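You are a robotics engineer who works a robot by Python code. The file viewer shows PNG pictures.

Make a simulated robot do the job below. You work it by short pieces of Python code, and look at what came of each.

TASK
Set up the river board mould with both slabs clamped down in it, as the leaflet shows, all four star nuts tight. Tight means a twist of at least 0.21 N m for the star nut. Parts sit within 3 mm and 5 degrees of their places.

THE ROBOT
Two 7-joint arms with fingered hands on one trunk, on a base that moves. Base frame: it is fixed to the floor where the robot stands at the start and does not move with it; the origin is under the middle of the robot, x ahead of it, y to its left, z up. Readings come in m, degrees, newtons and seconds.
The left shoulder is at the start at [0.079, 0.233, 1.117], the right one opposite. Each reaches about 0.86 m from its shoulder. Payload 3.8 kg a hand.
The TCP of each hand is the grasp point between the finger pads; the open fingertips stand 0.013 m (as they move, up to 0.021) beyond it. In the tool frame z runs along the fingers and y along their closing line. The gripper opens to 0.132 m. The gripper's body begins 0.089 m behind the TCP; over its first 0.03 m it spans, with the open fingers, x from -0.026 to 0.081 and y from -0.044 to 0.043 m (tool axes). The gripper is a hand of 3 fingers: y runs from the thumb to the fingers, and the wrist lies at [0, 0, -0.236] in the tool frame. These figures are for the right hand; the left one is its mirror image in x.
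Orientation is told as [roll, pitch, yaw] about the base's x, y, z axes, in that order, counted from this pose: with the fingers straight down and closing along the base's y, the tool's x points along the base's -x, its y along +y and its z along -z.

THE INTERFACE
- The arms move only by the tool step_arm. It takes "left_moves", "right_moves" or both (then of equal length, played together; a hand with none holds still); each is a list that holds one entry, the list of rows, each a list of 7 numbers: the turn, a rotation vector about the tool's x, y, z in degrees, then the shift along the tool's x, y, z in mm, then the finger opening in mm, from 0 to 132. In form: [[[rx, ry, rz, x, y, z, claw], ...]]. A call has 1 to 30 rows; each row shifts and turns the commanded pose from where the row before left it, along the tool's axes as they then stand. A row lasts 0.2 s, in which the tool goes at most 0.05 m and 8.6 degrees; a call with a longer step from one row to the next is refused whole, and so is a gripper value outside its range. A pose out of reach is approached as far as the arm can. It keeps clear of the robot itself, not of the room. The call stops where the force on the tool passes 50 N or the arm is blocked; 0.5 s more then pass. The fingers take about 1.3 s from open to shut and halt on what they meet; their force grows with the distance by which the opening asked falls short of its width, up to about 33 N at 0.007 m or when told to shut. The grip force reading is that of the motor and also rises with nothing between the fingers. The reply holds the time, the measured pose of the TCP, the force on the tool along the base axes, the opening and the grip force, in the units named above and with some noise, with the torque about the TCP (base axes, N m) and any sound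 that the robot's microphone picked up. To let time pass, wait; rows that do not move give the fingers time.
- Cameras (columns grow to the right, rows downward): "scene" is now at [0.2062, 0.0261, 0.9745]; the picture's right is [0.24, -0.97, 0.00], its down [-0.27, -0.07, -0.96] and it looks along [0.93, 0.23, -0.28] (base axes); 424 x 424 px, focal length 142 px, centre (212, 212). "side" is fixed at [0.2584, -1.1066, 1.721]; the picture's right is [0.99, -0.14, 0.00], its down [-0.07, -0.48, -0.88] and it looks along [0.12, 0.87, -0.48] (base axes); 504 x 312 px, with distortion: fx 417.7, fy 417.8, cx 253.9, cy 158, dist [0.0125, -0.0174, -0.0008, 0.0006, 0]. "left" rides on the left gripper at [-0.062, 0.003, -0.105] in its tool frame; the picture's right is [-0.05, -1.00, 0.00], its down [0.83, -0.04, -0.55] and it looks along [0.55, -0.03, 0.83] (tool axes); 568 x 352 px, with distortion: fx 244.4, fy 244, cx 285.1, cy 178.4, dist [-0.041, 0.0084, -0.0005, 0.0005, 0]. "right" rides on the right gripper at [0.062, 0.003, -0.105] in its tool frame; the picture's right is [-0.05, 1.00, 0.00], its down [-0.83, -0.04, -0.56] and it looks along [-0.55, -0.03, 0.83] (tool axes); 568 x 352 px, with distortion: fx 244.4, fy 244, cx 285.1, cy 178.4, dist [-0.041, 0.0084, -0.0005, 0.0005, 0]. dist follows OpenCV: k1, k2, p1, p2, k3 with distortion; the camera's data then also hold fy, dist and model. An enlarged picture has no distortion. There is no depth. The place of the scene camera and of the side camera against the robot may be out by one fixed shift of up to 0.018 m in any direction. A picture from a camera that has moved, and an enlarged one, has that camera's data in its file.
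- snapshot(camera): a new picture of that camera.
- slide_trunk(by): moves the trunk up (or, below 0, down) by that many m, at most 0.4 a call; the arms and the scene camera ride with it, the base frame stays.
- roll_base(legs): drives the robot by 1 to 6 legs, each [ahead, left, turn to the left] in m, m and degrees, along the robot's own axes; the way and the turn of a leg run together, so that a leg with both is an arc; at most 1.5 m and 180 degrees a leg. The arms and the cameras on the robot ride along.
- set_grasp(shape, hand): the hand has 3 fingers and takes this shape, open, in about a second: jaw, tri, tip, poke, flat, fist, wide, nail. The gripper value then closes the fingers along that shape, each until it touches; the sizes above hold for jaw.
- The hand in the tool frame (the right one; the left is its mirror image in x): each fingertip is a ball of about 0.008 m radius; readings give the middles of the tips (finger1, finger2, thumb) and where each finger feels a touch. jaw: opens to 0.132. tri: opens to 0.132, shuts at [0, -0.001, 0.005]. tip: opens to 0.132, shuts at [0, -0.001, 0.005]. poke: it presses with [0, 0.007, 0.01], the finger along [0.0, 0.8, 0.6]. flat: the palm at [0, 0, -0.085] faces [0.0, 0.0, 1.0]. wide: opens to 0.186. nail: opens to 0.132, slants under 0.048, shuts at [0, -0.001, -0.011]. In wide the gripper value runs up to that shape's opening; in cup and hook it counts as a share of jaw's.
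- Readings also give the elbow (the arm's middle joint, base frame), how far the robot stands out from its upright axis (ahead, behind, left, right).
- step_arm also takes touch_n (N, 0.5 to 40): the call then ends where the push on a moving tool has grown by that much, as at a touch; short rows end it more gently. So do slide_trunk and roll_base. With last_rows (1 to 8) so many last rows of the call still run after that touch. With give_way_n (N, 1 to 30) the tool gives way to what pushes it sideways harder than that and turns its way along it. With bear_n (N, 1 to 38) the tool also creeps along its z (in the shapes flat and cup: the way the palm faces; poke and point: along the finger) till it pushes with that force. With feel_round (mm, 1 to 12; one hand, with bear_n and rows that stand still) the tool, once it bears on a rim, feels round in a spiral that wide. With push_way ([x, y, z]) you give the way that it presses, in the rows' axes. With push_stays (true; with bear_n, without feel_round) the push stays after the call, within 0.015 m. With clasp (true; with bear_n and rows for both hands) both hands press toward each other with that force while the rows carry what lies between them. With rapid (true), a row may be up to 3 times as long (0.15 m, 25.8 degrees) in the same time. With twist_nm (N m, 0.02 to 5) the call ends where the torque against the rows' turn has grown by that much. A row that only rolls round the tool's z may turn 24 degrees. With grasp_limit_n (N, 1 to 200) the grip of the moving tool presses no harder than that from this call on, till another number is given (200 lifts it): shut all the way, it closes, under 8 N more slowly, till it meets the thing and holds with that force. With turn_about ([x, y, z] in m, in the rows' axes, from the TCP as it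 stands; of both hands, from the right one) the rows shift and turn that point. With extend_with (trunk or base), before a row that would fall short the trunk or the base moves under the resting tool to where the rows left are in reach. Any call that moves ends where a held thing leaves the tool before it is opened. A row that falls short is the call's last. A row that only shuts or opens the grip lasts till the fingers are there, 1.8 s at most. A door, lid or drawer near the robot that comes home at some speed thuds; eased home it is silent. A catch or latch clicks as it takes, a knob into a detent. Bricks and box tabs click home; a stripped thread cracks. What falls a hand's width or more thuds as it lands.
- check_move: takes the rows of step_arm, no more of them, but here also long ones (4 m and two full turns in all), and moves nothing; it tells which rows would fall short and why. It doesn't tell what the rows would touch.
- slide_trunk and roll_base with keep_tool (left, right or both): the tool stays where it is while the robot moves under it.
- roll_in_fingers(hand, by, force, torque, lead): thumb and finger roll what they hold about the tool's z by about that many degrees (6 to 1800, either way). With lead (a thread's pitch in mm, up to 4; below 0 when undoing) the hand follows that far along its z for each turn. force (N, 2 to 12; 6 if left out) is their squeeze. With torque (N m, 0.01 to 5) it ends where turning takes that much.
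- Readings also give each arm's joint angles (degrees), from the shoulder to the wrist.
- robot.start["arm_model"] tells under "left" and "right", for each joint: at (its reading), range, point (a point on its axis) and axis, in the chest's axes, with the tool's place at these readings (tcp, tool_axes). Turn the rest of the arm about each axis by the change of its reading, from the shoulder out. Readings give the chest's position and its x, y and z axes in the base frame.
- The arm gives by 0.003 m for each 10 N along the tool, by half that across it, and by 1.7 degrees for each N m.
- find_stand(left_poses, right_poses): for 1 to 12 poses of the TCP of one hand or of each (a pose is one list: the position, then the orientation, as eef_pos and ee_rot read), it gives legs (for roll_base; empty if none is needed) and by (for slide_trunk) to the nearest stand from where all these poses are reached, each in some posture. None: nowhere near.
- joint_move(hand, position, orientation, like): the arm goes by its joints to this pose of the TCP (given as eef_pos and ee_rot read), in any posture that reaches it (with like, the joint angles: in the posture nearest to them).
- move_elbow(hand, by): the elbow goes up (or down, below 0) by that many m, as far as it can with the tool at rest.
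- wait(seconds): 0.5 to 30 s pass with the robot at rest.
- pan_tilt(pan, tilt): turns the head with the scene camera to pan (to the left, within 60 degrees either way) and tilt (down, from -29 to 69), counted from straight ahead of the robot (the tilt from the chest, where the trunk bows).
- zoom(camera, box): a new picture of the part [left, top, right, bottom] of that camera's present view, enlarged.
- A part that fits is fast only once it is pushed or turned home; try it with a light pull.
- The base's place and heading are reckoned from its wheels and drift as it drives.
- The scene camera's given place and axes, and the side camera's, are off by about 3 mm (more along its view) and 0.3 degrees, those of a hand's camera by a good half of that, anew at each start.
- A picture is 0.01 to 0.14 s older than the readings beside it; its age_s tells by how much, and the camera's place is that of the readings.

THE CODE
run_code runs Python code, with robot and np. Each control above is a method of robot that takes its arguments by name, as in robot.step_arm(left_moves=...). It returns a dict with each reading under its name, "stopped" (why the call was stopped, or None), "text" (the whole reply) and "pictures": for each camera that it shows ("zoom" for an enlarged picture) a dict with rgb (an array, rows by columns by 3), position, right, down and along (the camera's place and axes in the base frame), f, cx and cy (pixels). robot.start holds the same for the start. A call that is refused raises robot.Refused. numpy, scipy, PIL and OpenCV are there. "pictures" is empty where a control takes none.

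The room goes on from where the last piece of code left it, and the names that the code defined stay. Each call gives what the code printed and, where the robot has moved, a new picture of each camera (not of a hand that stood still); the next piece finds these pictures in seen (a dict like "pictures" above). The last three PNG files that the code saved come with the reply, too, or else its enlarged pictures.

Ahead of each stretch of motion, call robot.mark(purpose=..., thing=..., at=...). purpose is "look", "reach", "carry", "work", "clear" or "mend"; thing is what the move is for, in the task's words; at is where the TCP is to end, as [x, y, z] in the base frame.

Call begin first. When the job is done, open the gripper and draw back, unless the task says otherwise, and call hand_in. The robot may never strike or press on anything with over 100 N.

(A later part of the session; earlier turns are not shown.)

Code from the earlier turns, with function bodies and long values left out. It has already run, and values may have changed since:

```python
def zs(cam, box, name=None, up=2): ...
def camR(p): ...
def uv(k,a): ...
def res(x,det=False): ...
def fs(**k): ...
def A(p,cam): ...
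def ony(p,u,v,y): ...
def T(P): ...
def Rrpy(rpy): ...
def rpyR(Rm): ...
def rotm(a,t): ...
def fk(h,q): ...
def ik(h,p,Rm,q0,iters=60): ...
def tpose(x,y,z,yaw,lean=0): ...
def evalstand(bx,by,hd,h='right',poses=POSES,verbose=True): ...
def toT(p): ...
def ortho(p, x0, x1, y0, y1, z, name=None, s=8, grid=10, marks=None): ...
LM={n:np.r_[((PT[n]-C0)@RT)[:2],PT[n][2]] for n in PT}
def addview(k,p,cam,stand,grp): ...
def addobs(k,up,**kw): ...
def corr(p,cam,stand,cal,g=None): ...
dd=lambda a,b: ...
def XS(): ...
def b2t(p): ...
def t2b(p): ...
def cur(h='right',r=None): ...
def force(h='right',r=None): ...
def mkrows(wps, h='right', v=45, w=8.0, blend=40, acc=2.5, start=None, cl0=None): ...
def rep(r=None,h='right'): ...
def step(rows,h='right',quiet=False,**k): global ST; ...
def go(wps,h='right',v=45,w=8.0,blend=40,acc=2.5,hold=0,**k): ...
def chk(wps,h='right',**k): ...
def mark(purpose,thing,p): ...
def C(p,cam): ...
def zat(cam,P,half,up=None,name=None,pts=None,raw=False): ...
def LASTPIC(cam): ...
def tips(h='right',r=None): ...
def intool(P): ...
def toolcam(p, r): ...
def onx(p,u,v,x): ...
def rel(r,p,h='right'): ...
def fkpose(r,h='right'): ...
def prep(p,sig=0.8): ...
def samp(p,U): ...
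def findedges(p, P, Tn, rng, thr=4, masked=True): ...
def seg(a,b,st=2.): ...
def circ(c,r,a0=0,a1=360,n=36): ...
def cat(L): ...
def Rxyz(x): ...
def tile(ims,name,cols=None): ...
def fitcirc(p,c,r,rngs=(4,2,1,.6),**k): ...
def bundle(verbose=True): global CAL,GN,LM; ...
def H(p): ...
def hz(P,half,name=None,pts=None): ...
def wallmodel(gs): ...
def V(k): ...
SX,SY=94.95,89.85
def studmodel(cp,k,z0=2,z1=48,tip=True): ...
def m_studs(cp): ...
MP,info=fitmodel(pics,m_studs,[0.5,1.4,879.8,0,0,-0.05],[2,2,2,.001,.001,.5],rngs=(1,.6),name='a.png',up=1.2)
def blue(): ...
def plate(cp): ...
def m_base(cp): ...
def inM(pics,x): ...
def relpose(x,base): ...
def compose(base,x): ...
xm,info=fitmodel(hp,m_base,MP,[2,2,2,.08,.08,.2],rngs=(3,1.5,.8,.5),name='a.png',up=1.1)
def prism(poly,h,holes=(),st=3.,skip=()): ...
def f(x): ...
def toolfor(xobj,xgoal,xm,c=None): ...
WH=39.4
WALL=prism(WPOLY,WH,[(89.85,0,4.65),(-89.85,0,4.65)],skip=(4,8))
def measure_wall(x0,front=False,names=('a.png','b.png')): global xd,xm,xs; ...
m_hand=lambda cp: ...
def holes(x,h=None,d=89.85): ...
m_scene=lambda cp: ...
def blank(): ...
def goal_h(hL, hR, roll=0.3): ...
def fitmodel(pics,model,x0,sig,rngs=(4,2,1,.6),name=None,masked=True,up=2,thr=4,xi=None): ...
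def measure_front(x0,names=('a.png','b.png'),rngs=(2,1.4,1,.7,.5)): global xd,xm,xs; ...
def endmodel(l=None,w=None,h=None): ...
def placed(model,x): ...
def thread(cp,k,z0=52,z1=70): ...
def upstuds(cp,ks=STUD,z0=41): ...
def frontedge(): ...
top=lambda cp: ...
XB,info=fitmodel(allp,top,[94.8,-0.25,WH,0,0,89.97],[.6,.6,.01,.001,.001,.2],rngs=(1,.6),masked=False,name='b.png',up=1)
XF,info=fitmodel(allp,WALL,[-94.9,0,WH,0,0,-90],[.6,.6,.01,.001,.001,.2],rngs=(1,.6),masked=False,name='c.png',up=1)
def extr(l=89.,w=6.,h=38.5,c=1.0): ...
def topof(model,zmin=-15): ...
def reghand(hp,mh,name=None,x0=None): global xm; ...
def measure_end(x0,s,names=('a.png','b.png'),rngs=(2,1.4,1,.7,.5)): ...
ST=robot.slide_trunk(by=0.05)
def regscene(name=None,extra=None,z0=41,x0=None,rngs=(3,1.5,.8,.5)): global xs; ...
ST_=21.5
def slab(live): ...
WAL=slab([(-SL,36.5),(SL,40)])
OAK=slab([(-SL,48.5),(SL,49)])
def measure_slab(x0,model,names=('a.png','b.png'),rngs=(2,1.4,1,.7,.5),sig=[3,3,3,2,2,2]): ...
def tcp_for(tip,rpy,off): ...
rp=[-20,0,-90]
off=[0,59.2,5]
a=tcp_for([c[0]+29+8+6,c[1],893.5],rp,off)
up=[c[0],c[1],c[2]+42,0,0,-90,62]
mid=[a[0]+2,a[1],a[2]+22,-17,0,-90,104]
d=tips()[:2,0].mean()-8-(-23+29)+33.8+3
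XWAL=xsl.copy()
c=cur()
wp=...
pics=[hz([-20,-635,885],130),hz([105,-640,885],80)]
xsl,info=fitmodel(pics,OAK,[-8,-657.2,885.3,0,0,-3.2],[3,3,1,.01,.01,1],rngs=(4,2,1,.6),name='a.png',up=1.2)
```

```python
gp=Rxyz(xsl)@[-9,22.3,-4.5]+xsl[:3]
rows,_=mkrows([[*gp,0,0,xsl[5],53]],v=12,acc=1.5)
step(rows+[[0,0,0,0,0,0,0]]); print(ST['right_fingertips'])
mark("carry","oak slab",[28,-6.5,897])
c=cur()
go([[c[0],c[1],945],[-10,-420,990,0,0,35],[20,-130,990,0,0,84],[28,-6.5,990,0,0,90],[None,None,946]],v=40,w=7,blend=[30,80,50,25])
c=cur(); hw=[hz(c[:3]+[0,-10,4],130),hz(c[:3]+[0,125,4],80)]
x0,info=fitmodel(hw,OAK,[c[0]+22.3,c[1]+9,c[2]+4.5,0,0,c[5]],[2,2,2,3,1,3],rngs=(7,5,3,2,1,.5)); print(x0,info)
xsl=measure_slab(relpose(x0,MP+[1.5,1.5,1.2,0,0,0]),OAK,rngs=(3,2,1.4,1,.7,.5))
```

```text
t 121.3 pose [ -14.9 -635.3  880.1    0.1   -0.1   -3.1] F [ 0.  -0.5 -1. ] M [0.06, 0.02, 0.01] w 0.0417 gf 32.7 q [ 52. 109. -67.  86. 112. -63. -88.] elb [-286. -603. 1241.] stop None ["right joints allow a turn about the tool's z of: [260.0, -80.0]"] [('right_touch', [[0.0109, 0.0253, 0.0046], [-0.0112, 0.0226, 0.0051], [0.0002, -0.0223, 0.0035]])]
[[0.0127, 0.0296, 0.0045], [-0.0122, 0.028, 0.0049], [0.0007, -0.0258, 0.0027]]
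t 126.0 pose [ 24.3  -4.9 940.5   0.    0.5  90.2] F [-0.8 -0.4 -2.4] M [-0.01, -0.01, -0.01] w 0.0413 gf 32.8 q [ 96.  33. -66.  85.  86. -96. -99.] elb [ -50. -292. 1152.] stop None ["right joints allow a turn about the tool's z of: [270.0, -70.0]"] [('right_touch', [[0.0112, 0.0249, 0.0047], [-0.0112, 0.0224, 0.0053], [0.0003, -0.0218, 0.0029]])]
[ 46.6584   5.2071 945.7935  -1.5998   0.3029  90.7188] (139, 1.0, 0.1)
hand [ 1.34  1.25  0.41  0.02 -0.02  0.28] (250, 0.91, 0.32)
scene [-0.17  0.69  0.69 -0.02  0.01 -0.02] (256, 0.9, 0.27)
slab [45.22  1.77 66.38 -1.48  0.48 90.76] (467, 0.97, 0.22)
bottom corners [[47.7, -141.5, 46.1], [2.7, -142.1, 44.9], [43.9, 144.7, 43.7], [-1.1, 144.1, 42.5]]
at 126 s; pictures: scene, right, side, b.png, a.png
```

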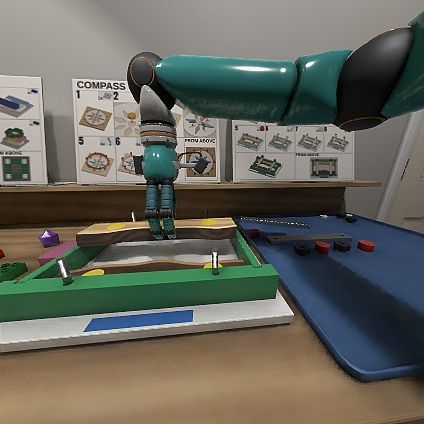

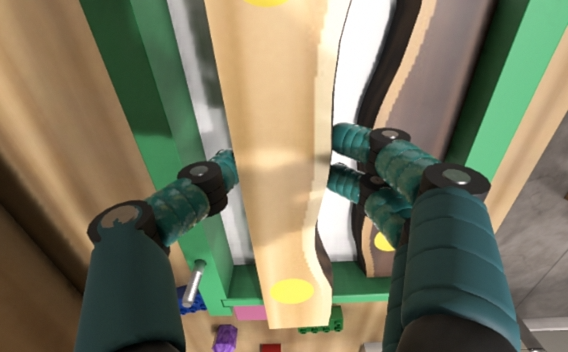

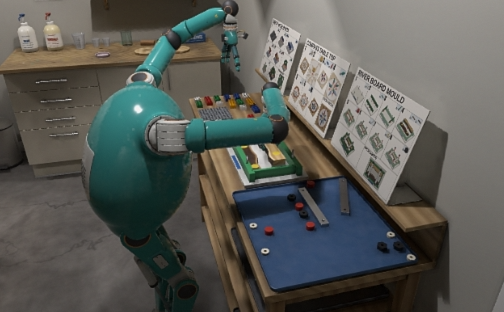

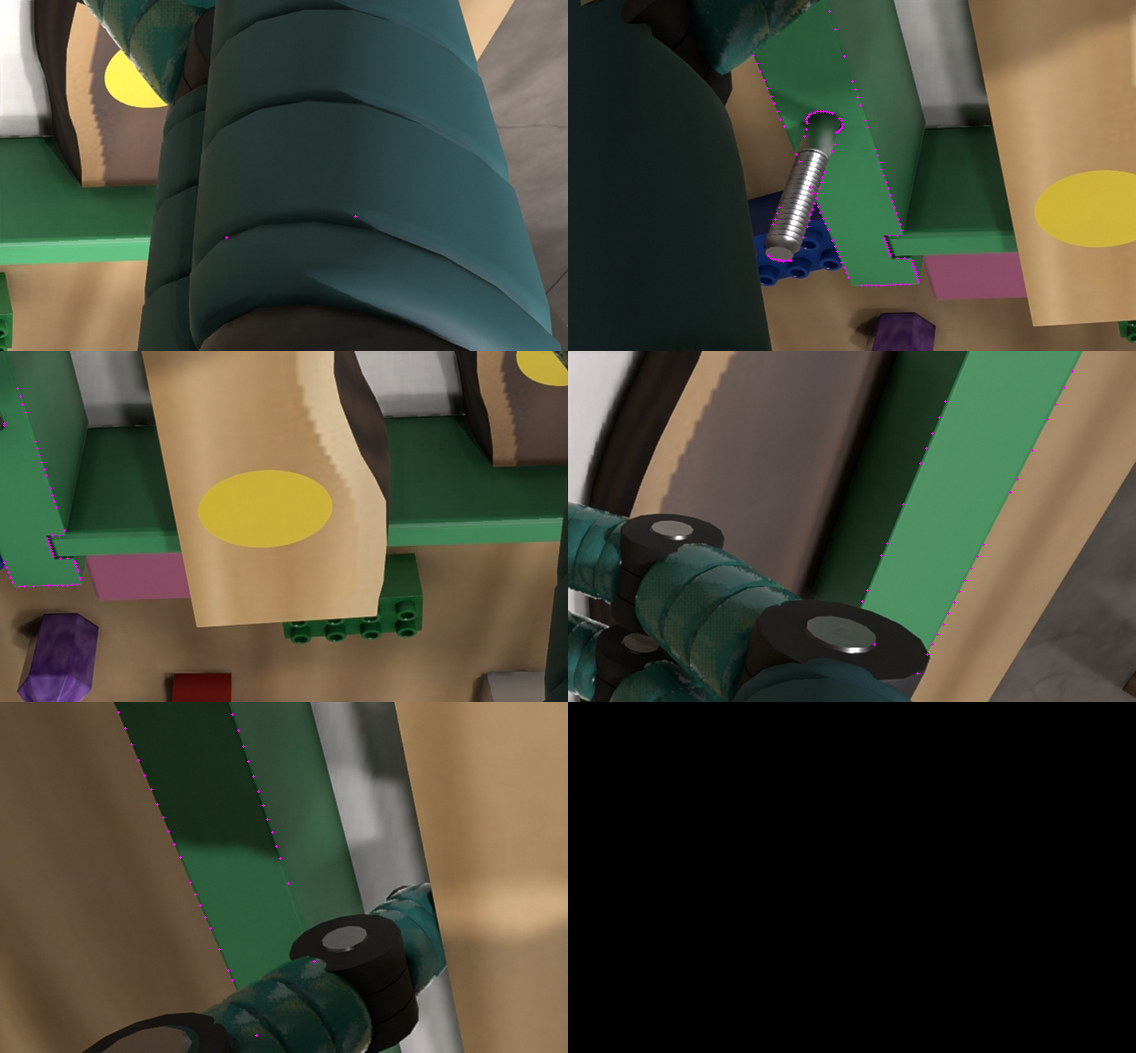

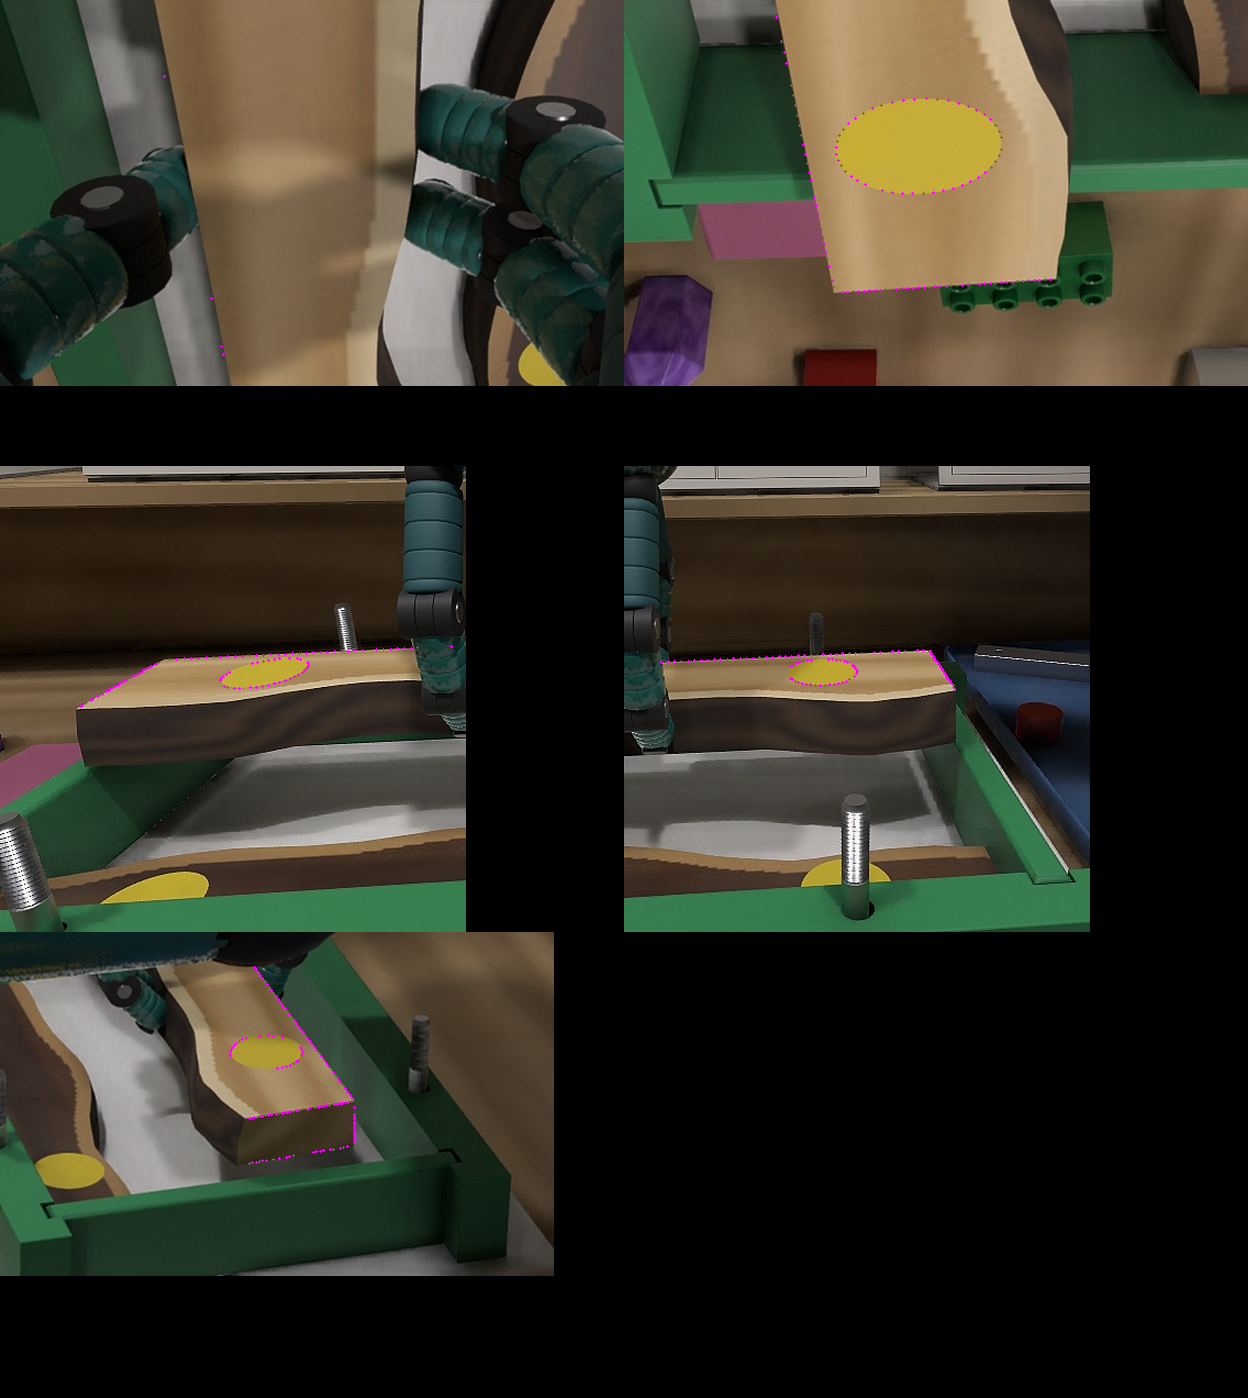

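```python
g=np.array([50,-0.5,41.5+ST_,0,0,89.9]); t1=toolfor(xsl,g,xm)
go([t1],v=3.5,w=1,acc=0)
xsl=measure_slab(g,OAK,names=(None,None))
```

```text
t 126.9 pose [ 29.9  -7.  939.    1.3  -0.1  89.5] F [-0.3  0.  -2.6] M [-0.02, -0.02, -0.01] w 0.0412 gf 33.2 q [  95.   33.  -65.   83.   86.  -96. -101.] elb [ -53. -291. 1154.] stop None ["right joints allow a turn about the tool's z of: [270.0, -70.0]"] [('right_touch', [[0.0114, 0.0251, 0.0051], [-0.0108, 0.0229, 0.0051], [0.0003, -0.0225, 0.0032]])]
hand [ 1.23  0.8   1.3   0.   -0.02  0.33] (282, 0.91, 0.24)
scene [-0.18  0.64  0.69 -0.02 -0.02 -0.02] (263, 0.87, 0.24)
slab [51.21 -0.79 63.45  0.09  0.06 89.83] (470, 0.96, 0.3)
bottom corners [[50.7, -144.0, 42.1], [5.7, -143.8, 42.2], [51.6, 142.3, 41.8], [6.6, 142.5, 41.9]]
at 127 s; pictures: scene, right, side, z.png
```

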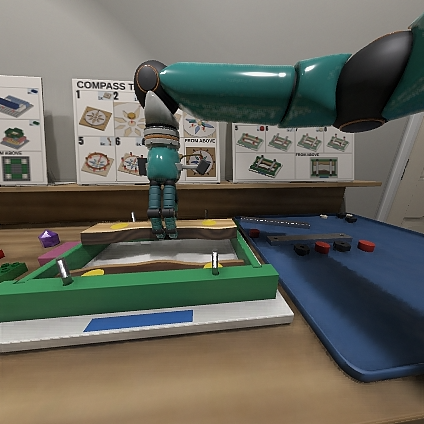

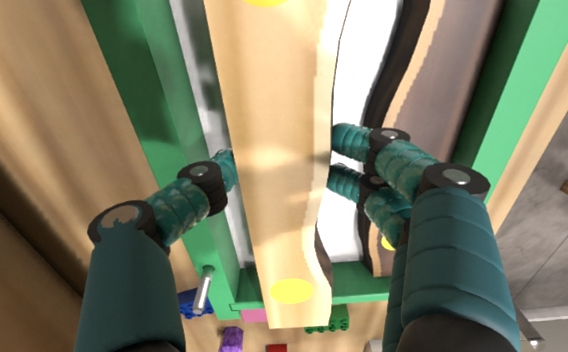

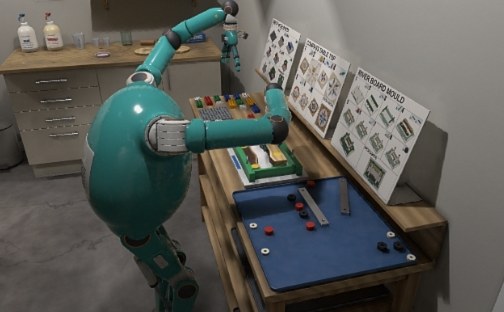

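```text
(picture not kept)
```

```python
c=cur(); t2=c+[-0.3,0.3,-7,0,0,0]; t3=t2-[0.5,0,37.5,0,0,0]
rows1,_=mkrows([t2],v=2,acc=0); rows2,_=mkrows([t3],v=4.5,acc=0,start=t2)
r=step(rows1+rows2,touch_n=4.5)
xsl=measure_slab(np.array([50.5,-0.5,ST_+max(0,cur()[2]-897),0,0,89.85]),OAK,names=('a.png',None))
```

```text
t 130.3 pose [ 27.5  -7.4 897.1   1.3  -0.1  89.5] F [ 0.8  0.7 -1.5] M [-0.01, 0.02, 0.01] w 0.0412 gf 33.3 q [  92.   32.  -67.   83.   83.  -92. -101.] elb [ -55. -291. 1125.] stop stopped in row 13 (right hand): the force on the tool changed by as much as was asked; the commanded pose now lies on the row's line, as far along as the tool got ["right joints allow a turn about the tool's z of: [280.0, -70.0]", "stopped in row 13 (right hand): the force on the tool changed by as much as was asked; the commanded pose now lies on the row's line, as far along as the tool got"] [('right_touch', [[0.0113, 0.0253, 0.0054], [-0.0109, 0.0229, 0.0048], [-0.0001, -0.0219, 0.0023]])]
hand [ 1.1   0.32  1.13 -0.03  0.    0.21] (127, 0.76, 0.48)
scene [-0.18  0.57  0.7  -0.02  0.   -0.01] (254, 0.89, 0.23)
slab [48.74 -0.31 21.57  0.16  0.05 89.92] (421, 0.96, 0.33)
bottom corners [[48.5, -143.5, 0.2], [3.5, -143.4, 0.3], [48.9, 142.8, -0.1], [3.9, 142.9, 0.1]]
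at 130 s; pictures: scene, right, side, a.png
```

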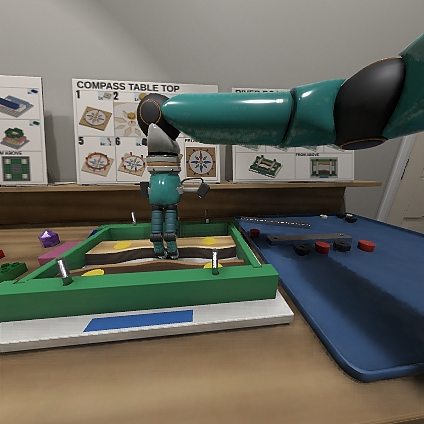

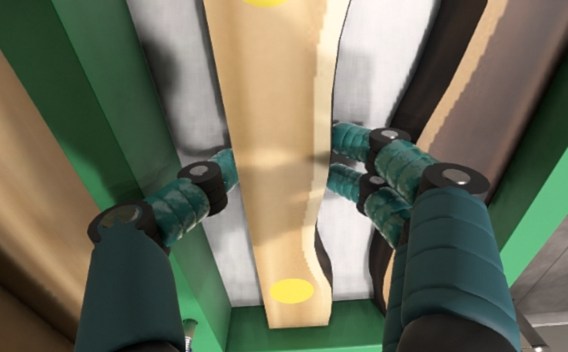

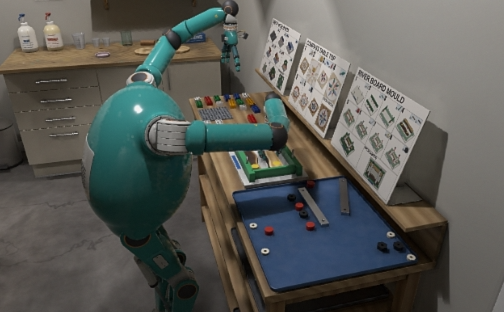

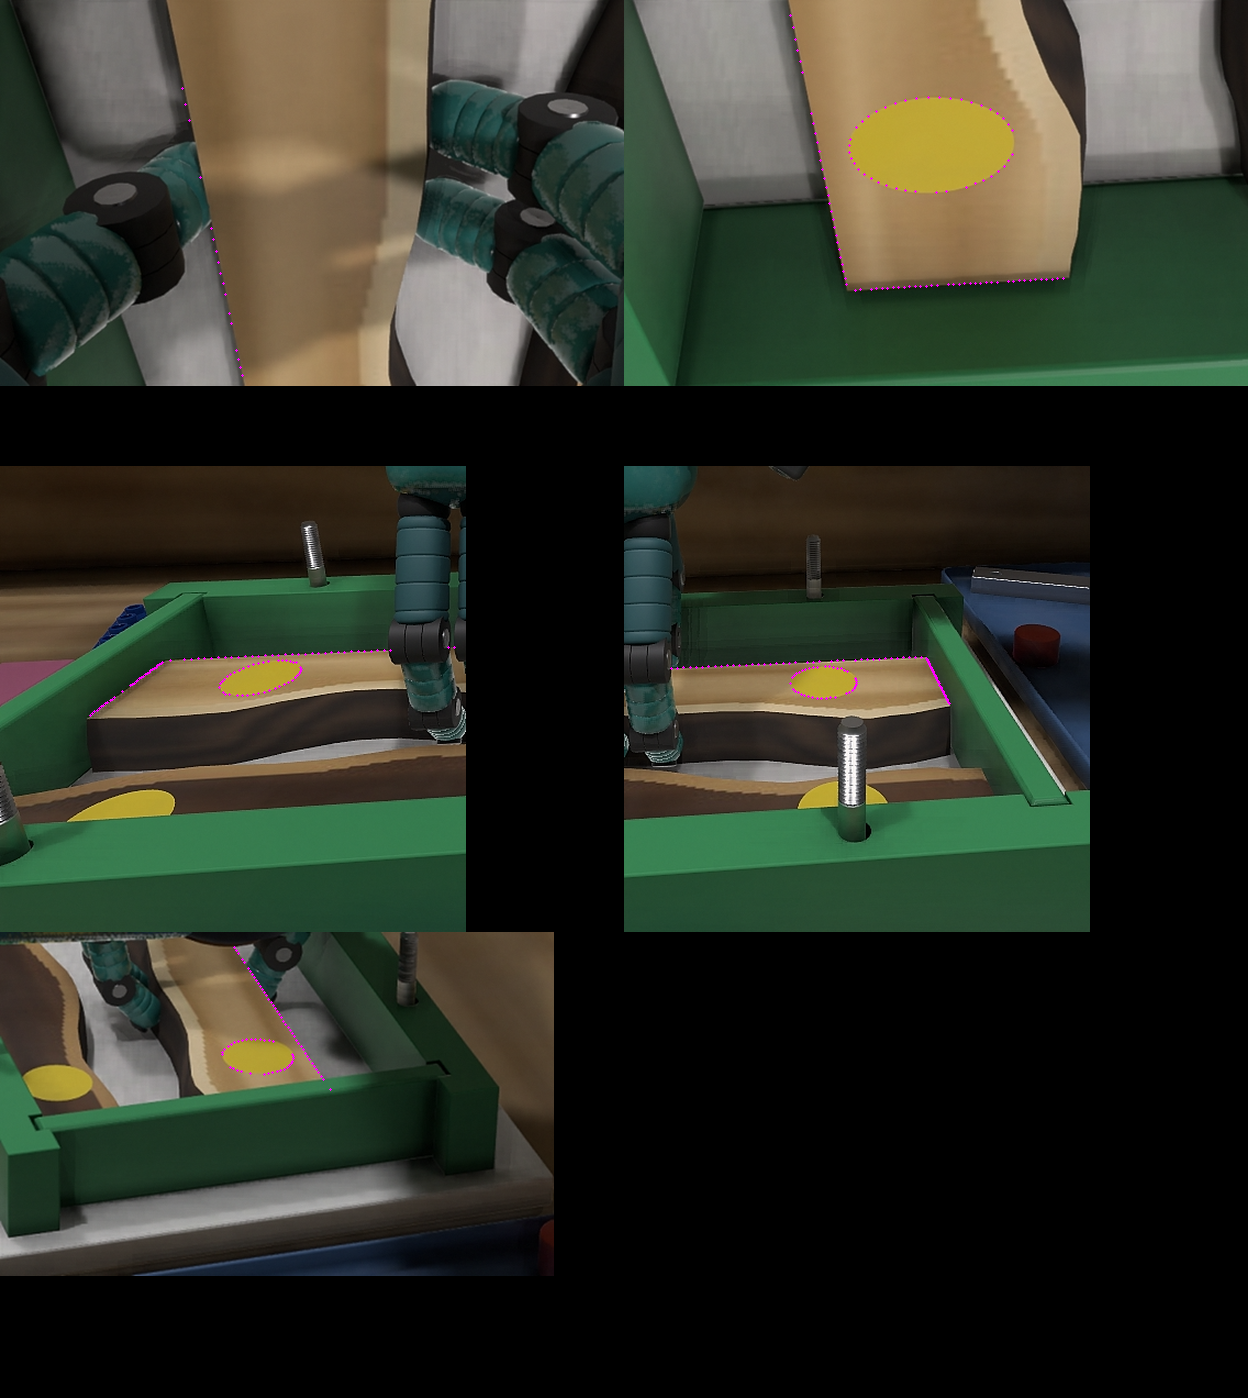

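```python
c=cur(); rp=[-20,0,90]
a=tcp_for([c[0]-25-8-3.5,c[1]+1,894.5],rp,off); print(a,'thumb',a[:3]+Rrpy(rp)@[0,-61,4.3])
mark("work","oak slab",np.array(a[:3])+[40,0,0])
step([[0,0,0,0,0,0,53]],quiet=True)
up=[c[0]+1,c[1],c[2]+42,0,0,90,53]; mid=[a[0]-1,a[1],a[2]+24,-17,0,90,104]
go([up,mid,a+[104]],v=18,w=6,blend=[8,10],acc=1.5)
print(tips())
c=cur(); d=(27.5-25+35.2)-(tips()[:2,0].mean()+8)+8
rows,_=mkrows([[c[0]+d-10,None,c[2]+893.5-tips()[:2,2].mean()]],v=4.5,acc=1); 
rows+=[[*(np.array(rows[-1][:6])/np.linalg.norm(rows[-1][3:6])*2),104]]*6
step(rows,touch_n=4)
print(d,tips())
xsl=measure_slab(np.array([83.7,-0.4,ST_,0,0,90]),OAK,sig=[3,2,.3,.1,.1,1],names=('a.png',None))
```

```text
[np.float64(44.91251628405543), np.float64(-6.424436631742869), np.float64(919.4460555888091), -20, 0, 90] thumb [103.7045  -6.4244 936.2686]
t 133.5 pose [ 44.5  -6.5 921.  -19.9  -0.2  90. ] F [ 0.2 -0.1 -0.9] M [-0.02, -0.01, 0.0] w 0.1012 gf 0.1 q [ 94.  35. -72.  98.  66. -91. -88.] elb [ -52. -306. 1145.] stop None ["right joints allow a turn about the tool's z of: [280.0, -90.0]"] []
[[ -9.4103 -17.7144 896.459 ]
 [-10.1773   5.4917 894.8751]
 [103.6442  -7.0208 937.6325]]
t 137.3 pose [ 88.4  -5.3 918.  -19.6   0.   89.9] F [-4.5 -0.8 -0.5] M [-0.01, 0.09, 0.0] w 0.1039 gf 0.1 q [ 94.  34. -71.  88.  66. -87. -96.] elb [ -54. -294. 1144.] stop stopped in row 16 (right hand): the force on the tool changed by as much as was asked; the commanded pose now lies on the row's line, as far along as the tool got ["right joints allow a turn about the tool's z of: [290.0, -80.0]", "stopped in row 16 (right hand): the force on the tool changed by as much as was asked; the commanded pose now lies on the row's line, as far along as the tool got"] [('right_touch', [[0.0116, 0.0556, 0.0067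], [-0.0104, 0.0546, 0.0081], None])]
47.4938410125164 [[ 32.0238 -17.0678 893.0698]
 [ 33.4044   6.9291 893.2233]
 [147.6069  -5.8336 934.3239]]
hand [ 1.07  0.46  2.36 -0.01 -0.    0.18] (220, 0.94, 0.16)
scene [-0.33  0.69  0.68 -0.02 -0.01 -0.02] (266, 0.89, 0.27)
slab [84.06 -0.75 21.59 -0.01  0.13 89.88] (348, 0.93, 0.33)
bottom corners [[83.8, -143.9, 0.4], [38.8, -143.9, 0.4], [84.4, 142.3, -0.2], [39.4, 142.4, -0.2]]
at 137 s; pictures: scene, right, side, a.png
```

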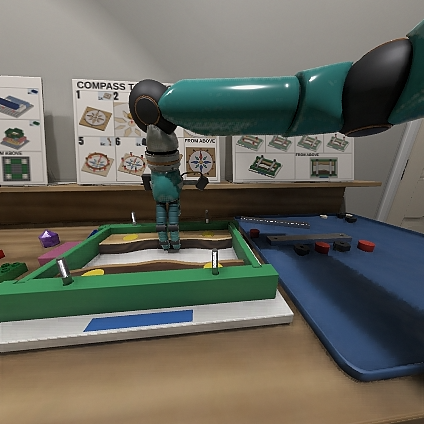

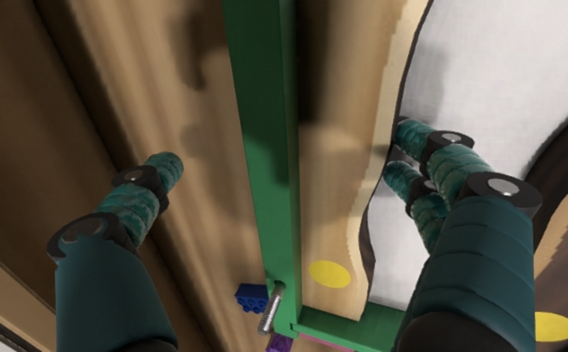

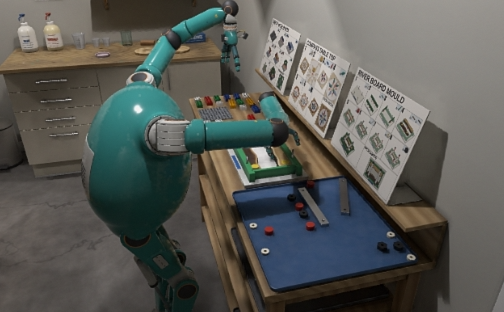

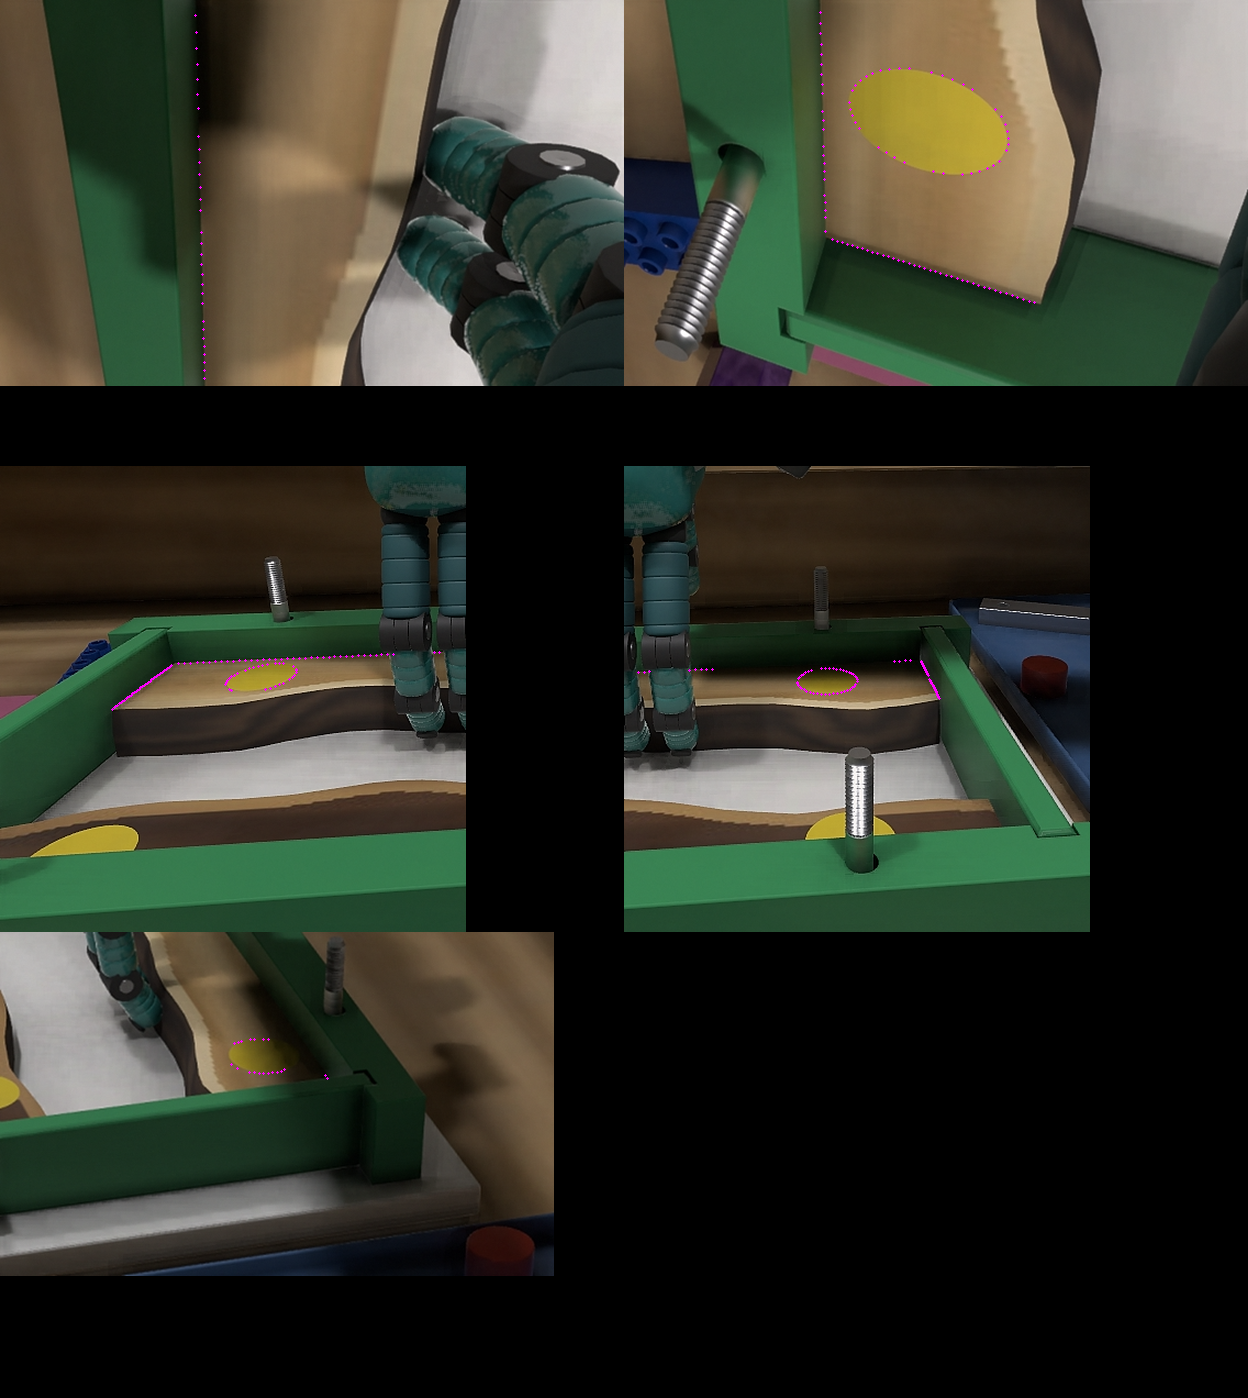

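```python
XOAK=xsl.copy(); c=cur()
def findtop(P,r,name='a.png',half=70,sz=1.0,rngs=(5,3,2,1,.5),extra=None,thr=4):
    q=hz(P,half); mdl=cat([circ([0,0,0],r,n=60)]+(extra or []))
    x,info=fitmodel([q],mdl,list(P[:3])+[0,0,0],[4,4,sz,1e-3,1e-3,1e-3],rngs=rngs,name=name,up=1.5,thr=thr); print('top',x[:3].round(2),info); return x[:3]
P=LM['red4']*1000+[0,0,.7]
mark("reach","red block",P)
go([[c[0]-8,c[1],c[2]+8],[60,-20,1000,-10,0,90,90],[P[0],P[1],990,0,0,95,40],[None,None,912]],blend=[5,35,35])
P=findtop(P,13.8)
```

```text
t 140.0 pose [ 122.3 -232.6  912.3   -0.3   -0.2   95.1] F [0.2 0.8 0.1] M [0.0, -0.01, -0.01] w 0.0381 gf 0.0 q [  83.   59.  -61.   84.   85.  -91. -134.] elb [ -90. -446. 1143.] stop None ["right joints allow a turn about the tool's z of: [310.0, -30.0]"] []
top [ 121.66 -228.11  879.46] (49, 0.86, 0.46)
at 140 s; pictures: scene, right, side, a.png
```

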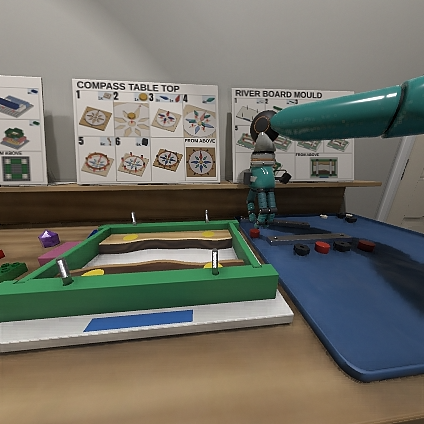

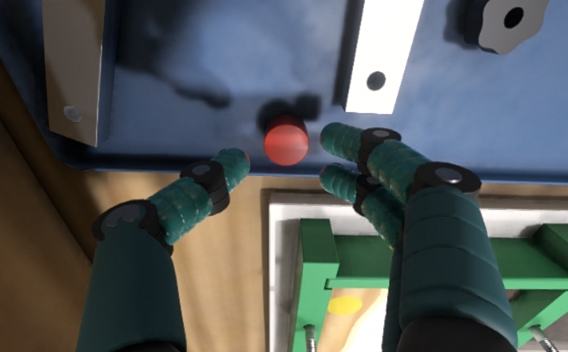

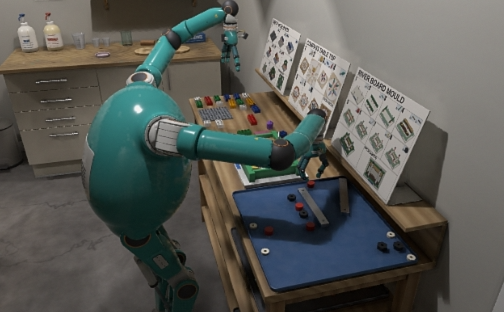

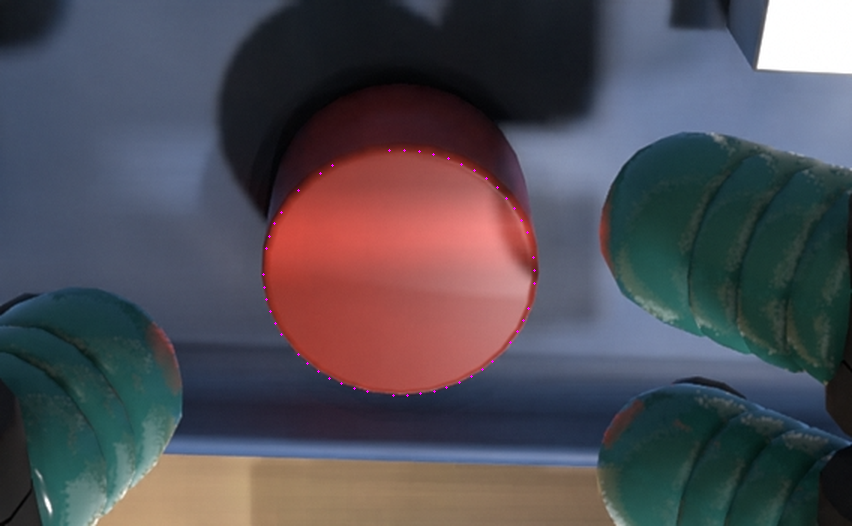

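```python
def grip_red(P,yaw):
    Rm=Rrpy([0,0,yaw]); t=P+Rm@[0,-1.5,0]+[0,0,0.3]
    rows,_=mkrows([[*t,0,0,yaw,36]],v=12,acc=1.5)
    step(rows+[[0,0,0,0,0,0,0]],grasp_limit_n=14); print(ST['right_fingertips'])
def m_mould(cp):
    return cat([topof(placed(WALL,XB),WH-1)(cp),topof(placed(WALL,XF),WH-1)(cp)]+upstuds(cp)+[circ([x,y+XX[1],ST_],15.5,n=48) for x,XX in((62.9,XOAK),(-63.25,XWAL)) for y in(-SY,SY)]+[l for l in plate(cp)]+blue())
def reg_wide(name=None,model=None,x0=None):
    hp=[H(zs('right',b)) for b in([0,0,284,176],[284,0,568,176],[0,176,284,352],[284,176,568,352],[170,150,400,300])]
    reghand(hp,model or m_mould,name,x0=MP+[0.5,1.4,1.2,0,0,0] if x0 is None else x0)
def place_red(spot,names=('a.png','b.png')):
    reg_wide(names[1]); c=cur()
    P=findtop(c[:3]+Rrpy(c[3:])@[0,1.5,0],13.8,names[0],rngs=(4,2,1,.5))
    goal=compose(xm,np.array([*spot,ST_+17.0,0,0,0]))[:3]; d=goal-P; print('to go',d.round(2)); return d
grip_red(P,95)
SPOT={'BR':(62.8,-SY-.4),'BL':(62.8,SY-.4),'FL':(-63,SY-.2),'FR':(-63,-SY-.2)}
mark("carry","red block",[63.5,-88,919])
c=cur()
go([[c[0]-3,c[1],950,0,0,90],[75,-140,990,0,0,45],[63.5,-89,975,0,0,15],[None,None,931]],v=30,w=7.5,blend=[25,30,20])
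d=place_red(SPOT['BR'])
```

```text
t 142.5 pose [ 122.6 -226.1  879.9   -0.2    0.2   95. ] F [ 0.9 -0.3  1.4] M [-0.02, -0.02, 0.0] w 0.0211 gf 6.1 q [  81.   56.  -62.   82.   83.  -89. -133.] elb [ -86. -442. 1126.] stop None ["right joints allow a turn about the tool's z of: [310.0, -30.0]"] [('right_touch', [None, [-0.0068, 0.0114, 0.0049], [0.0007, -0.0137, 0.0052]])]
[[0.012, 0.0189, 0.0055], [-0.0124, 0.0164, 0.0046], [-0.0002, -0.0216, 0.0043]]
t 146.2 pose [ 62.5 -89.5 930.4   0.3   0.2  14.9] F [-1.1 -0.  -0.1] M [-0.01, 0.01, 0.01] w 0.0203 gf 9.7 q [ 90.  44. -63.  88.  85. -95. -34.] elb [ -57. -363. 1142.] stop None ["right joints allow a turn about the tool's z of: [210.0, -130.0]"] [('right_touch', [[0.0091, 0.0139, 0.0044], [-0.0063, 0.0109, 0.0049], [0.0005, -0.0127, 0.004]])]
hand [ 0.06  0.52  0.94 -0.   -0.01  0.17] (325, 0.87, 0.27)
top [ 60.78 -90.09 930.59] (40, 0.9, 0.23)
to go [  2.89   1.98 -11.49]
at 146 s; pictures: scene, right, side, b.png, a.png
```

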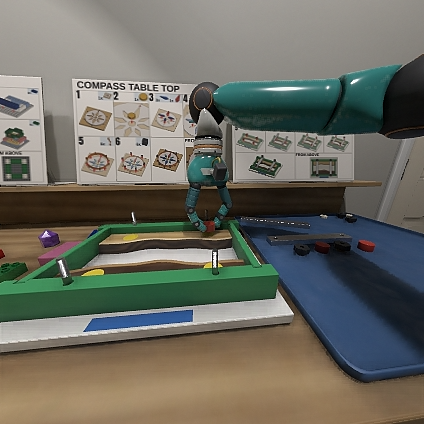

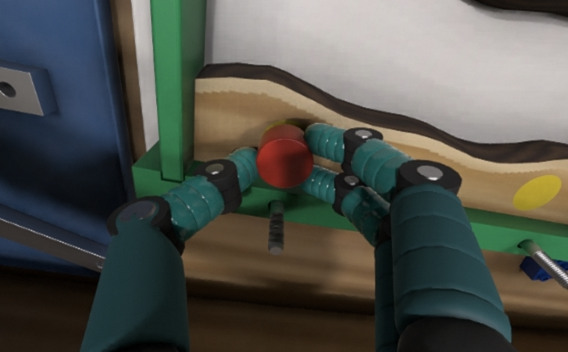

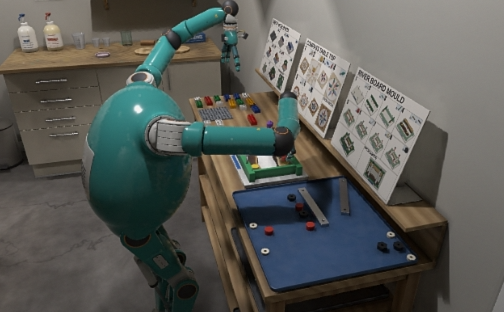

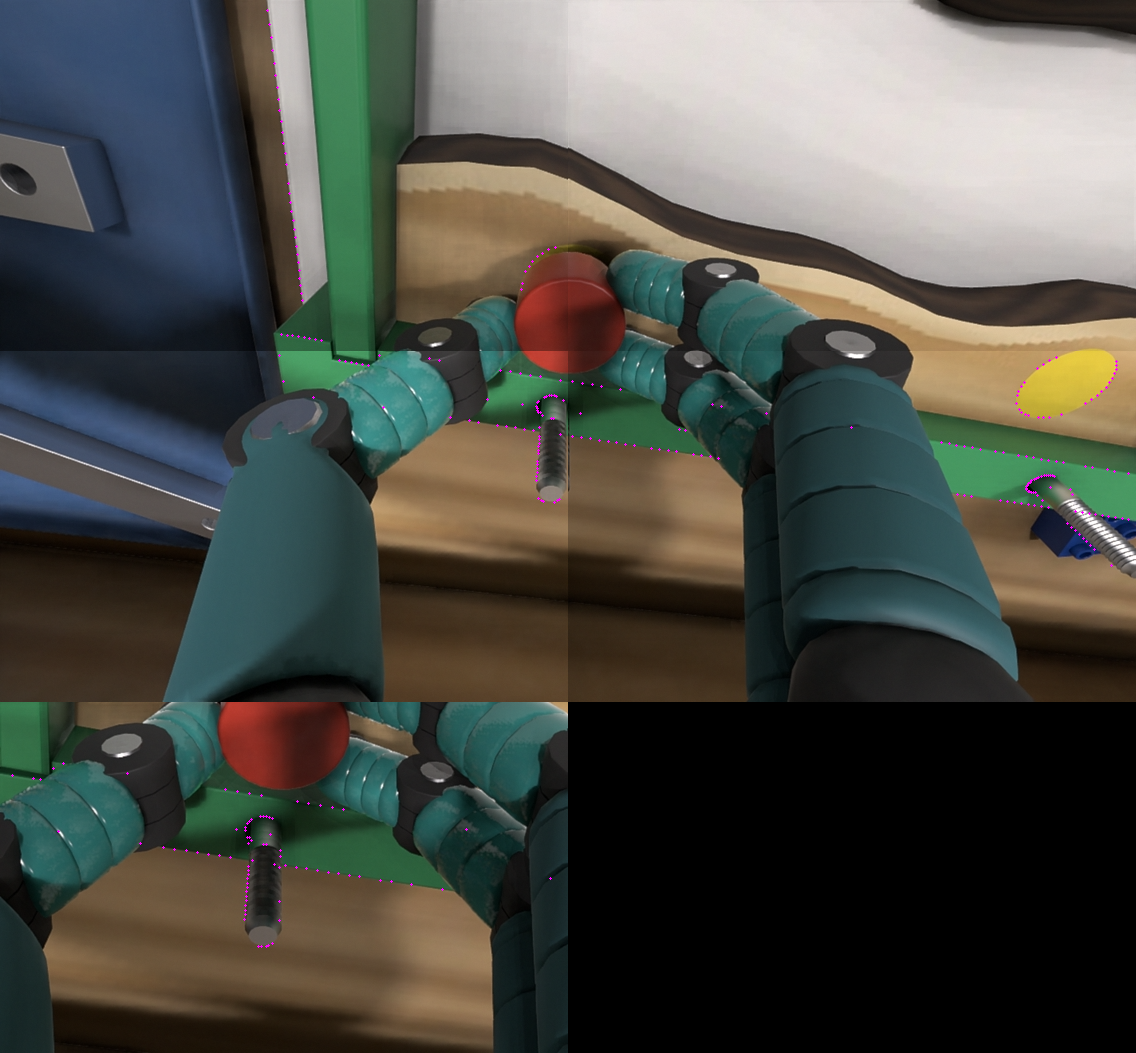

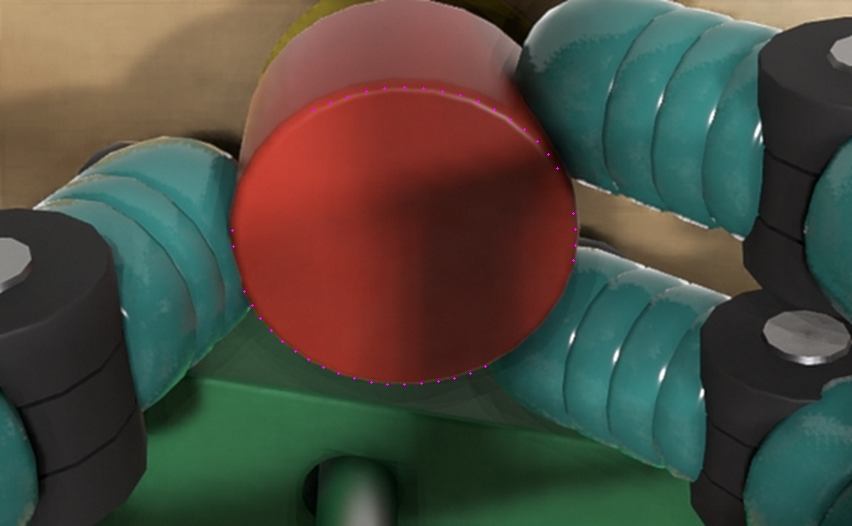

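```python
def set_red(d):
    c=cur(); t1=c+[d[0],d[1],d[2]+5,0,0,0]; t2=t1-[0,0,8,0,0,0]
    rows,_=mkrows([t1],v=4,acc=0); rows1,_=mkrows([t2],v=2,acc=0,start=t1)
    step(rows+rows1,touch_n=2.5)
def check_red(spot,name='c.png'):
    reg_wide(); c=cur(); P=findtop(c[:3]+Rrpy(c[3:])@[0,0,0],13.8,name,rngs=(4,2,1,.5),sz=.7)
    e=relpose(np.r_[P,0,0,0],xm)[:3]-[*spot,ST_+17]; print('error',e.round(2)); return e
set_red(d); e=check_red(SPOT['BR'])
```

```text
t 148.2 pose [ 66.6 -87.7 917.9   0.4   0.2  15. ] F [-0.4  0.5  0.6] M [0.01, 0.01, 0.02] w 0.0207 gf 10.3 q [ 89.  43. -64.  86.  84. -93. -34.] elb [ -60. -358. 1136.] stop stopped in row 6 (right hand): the force on the tool changed by as much as was asked; the commanded pose now lies on the row's line, as far along as the tool got ["right joints allow a turn about the tool's z of: [210.0, -130.0]", "stopped in row 6 (right hand): the force on the tool changed by as much as was asked; the commanded pose now lies on the row's line, as far along as the tool got"] [('right_touch', [[0.0088, 0.0126, 0.0054], [-0.0068, 0.01, 0.0041], [0.0012, -0.0126, 0.0041]])]
hand [ 0.74  0.81  0.88 -0.   -0.01  0.2 ] (331, 0.84, 0.35)
top [ 65.11 -88.49 918.02] (35, 0.86, 0.28)
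error [ 0.69 -0.7  -1.01]
at 148 s; pictures: scene, right, side, c.png
```

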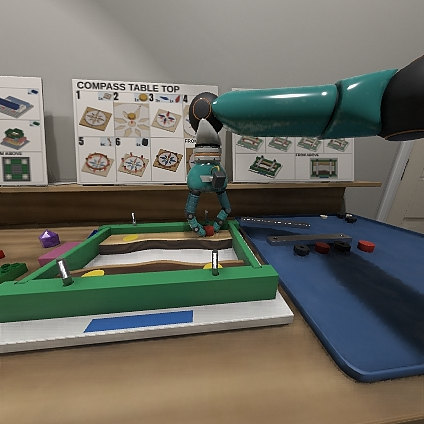

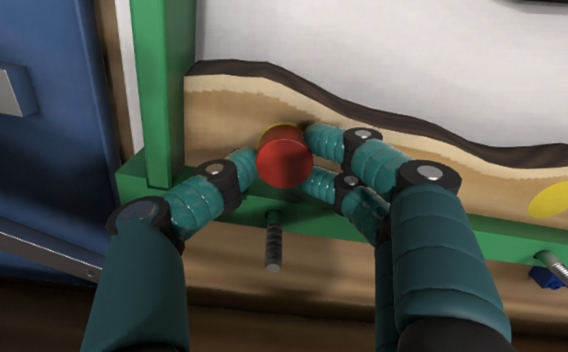

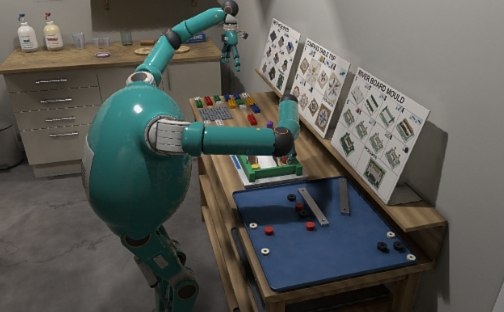

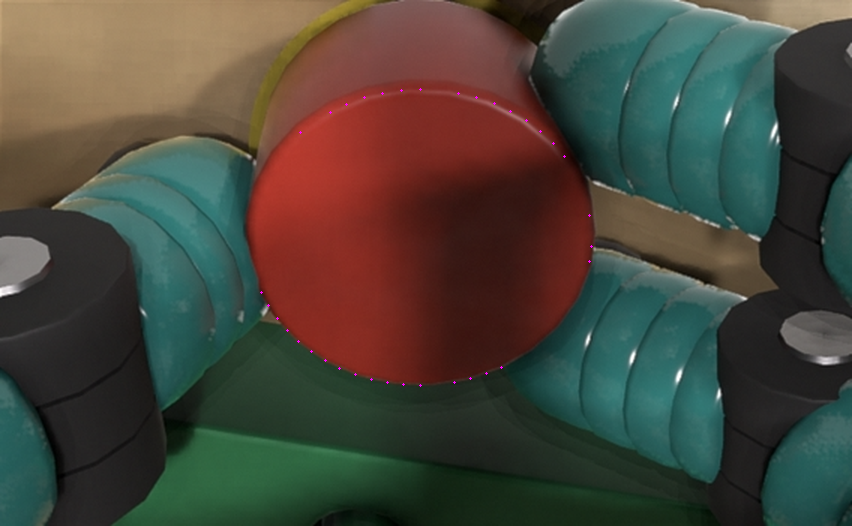

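```python
def leave_to(P,yaw,thing,claw=38,zup=985,zstop=912,open_to=36,mids=()):
    c=cur(); mark("clear",thing[0],[c[0],c[1],zup])
    step([[0,0,0,0,0,0,open_to]],quiet=True); mark("reach",thing[1],P)
    go([[c[0],c[1],zup,0,0,c[5]],*mids,[P[0],P[1],zup-10,0,0,yaw,claw],[None,None,zstop]],blend=[22]+[60]*len(mids)+[35],v=42,w=7.5)
P=LM['red3']*1000+[1,0,0]
leave_to(P,55,("red block","second red block"))
P=findtop(P-[0,0,.5],13.8)
zat('scene',[63,-90,910],25,name='b.png')
```

```text
t 152.1 pose [  25.6 -358.5  912.7   -0.2    0.1   55.1] F [-0.9  0.1 -0.3] M [0.03, 0.03, -0.01] w 0.0377 gf 0.1 q [ 68.  86. -56. 109.  91. -84. -95.] elb [-187. -564. 1182.] stop None ["right joints allow a turn about the tool's z of: [260.0, -70.0]"] []
top [  24.81 -357.72  880.92] (53, 0.81, 0.29)
at 152 s; pictures: scene, right, side, a.png, b.png
```

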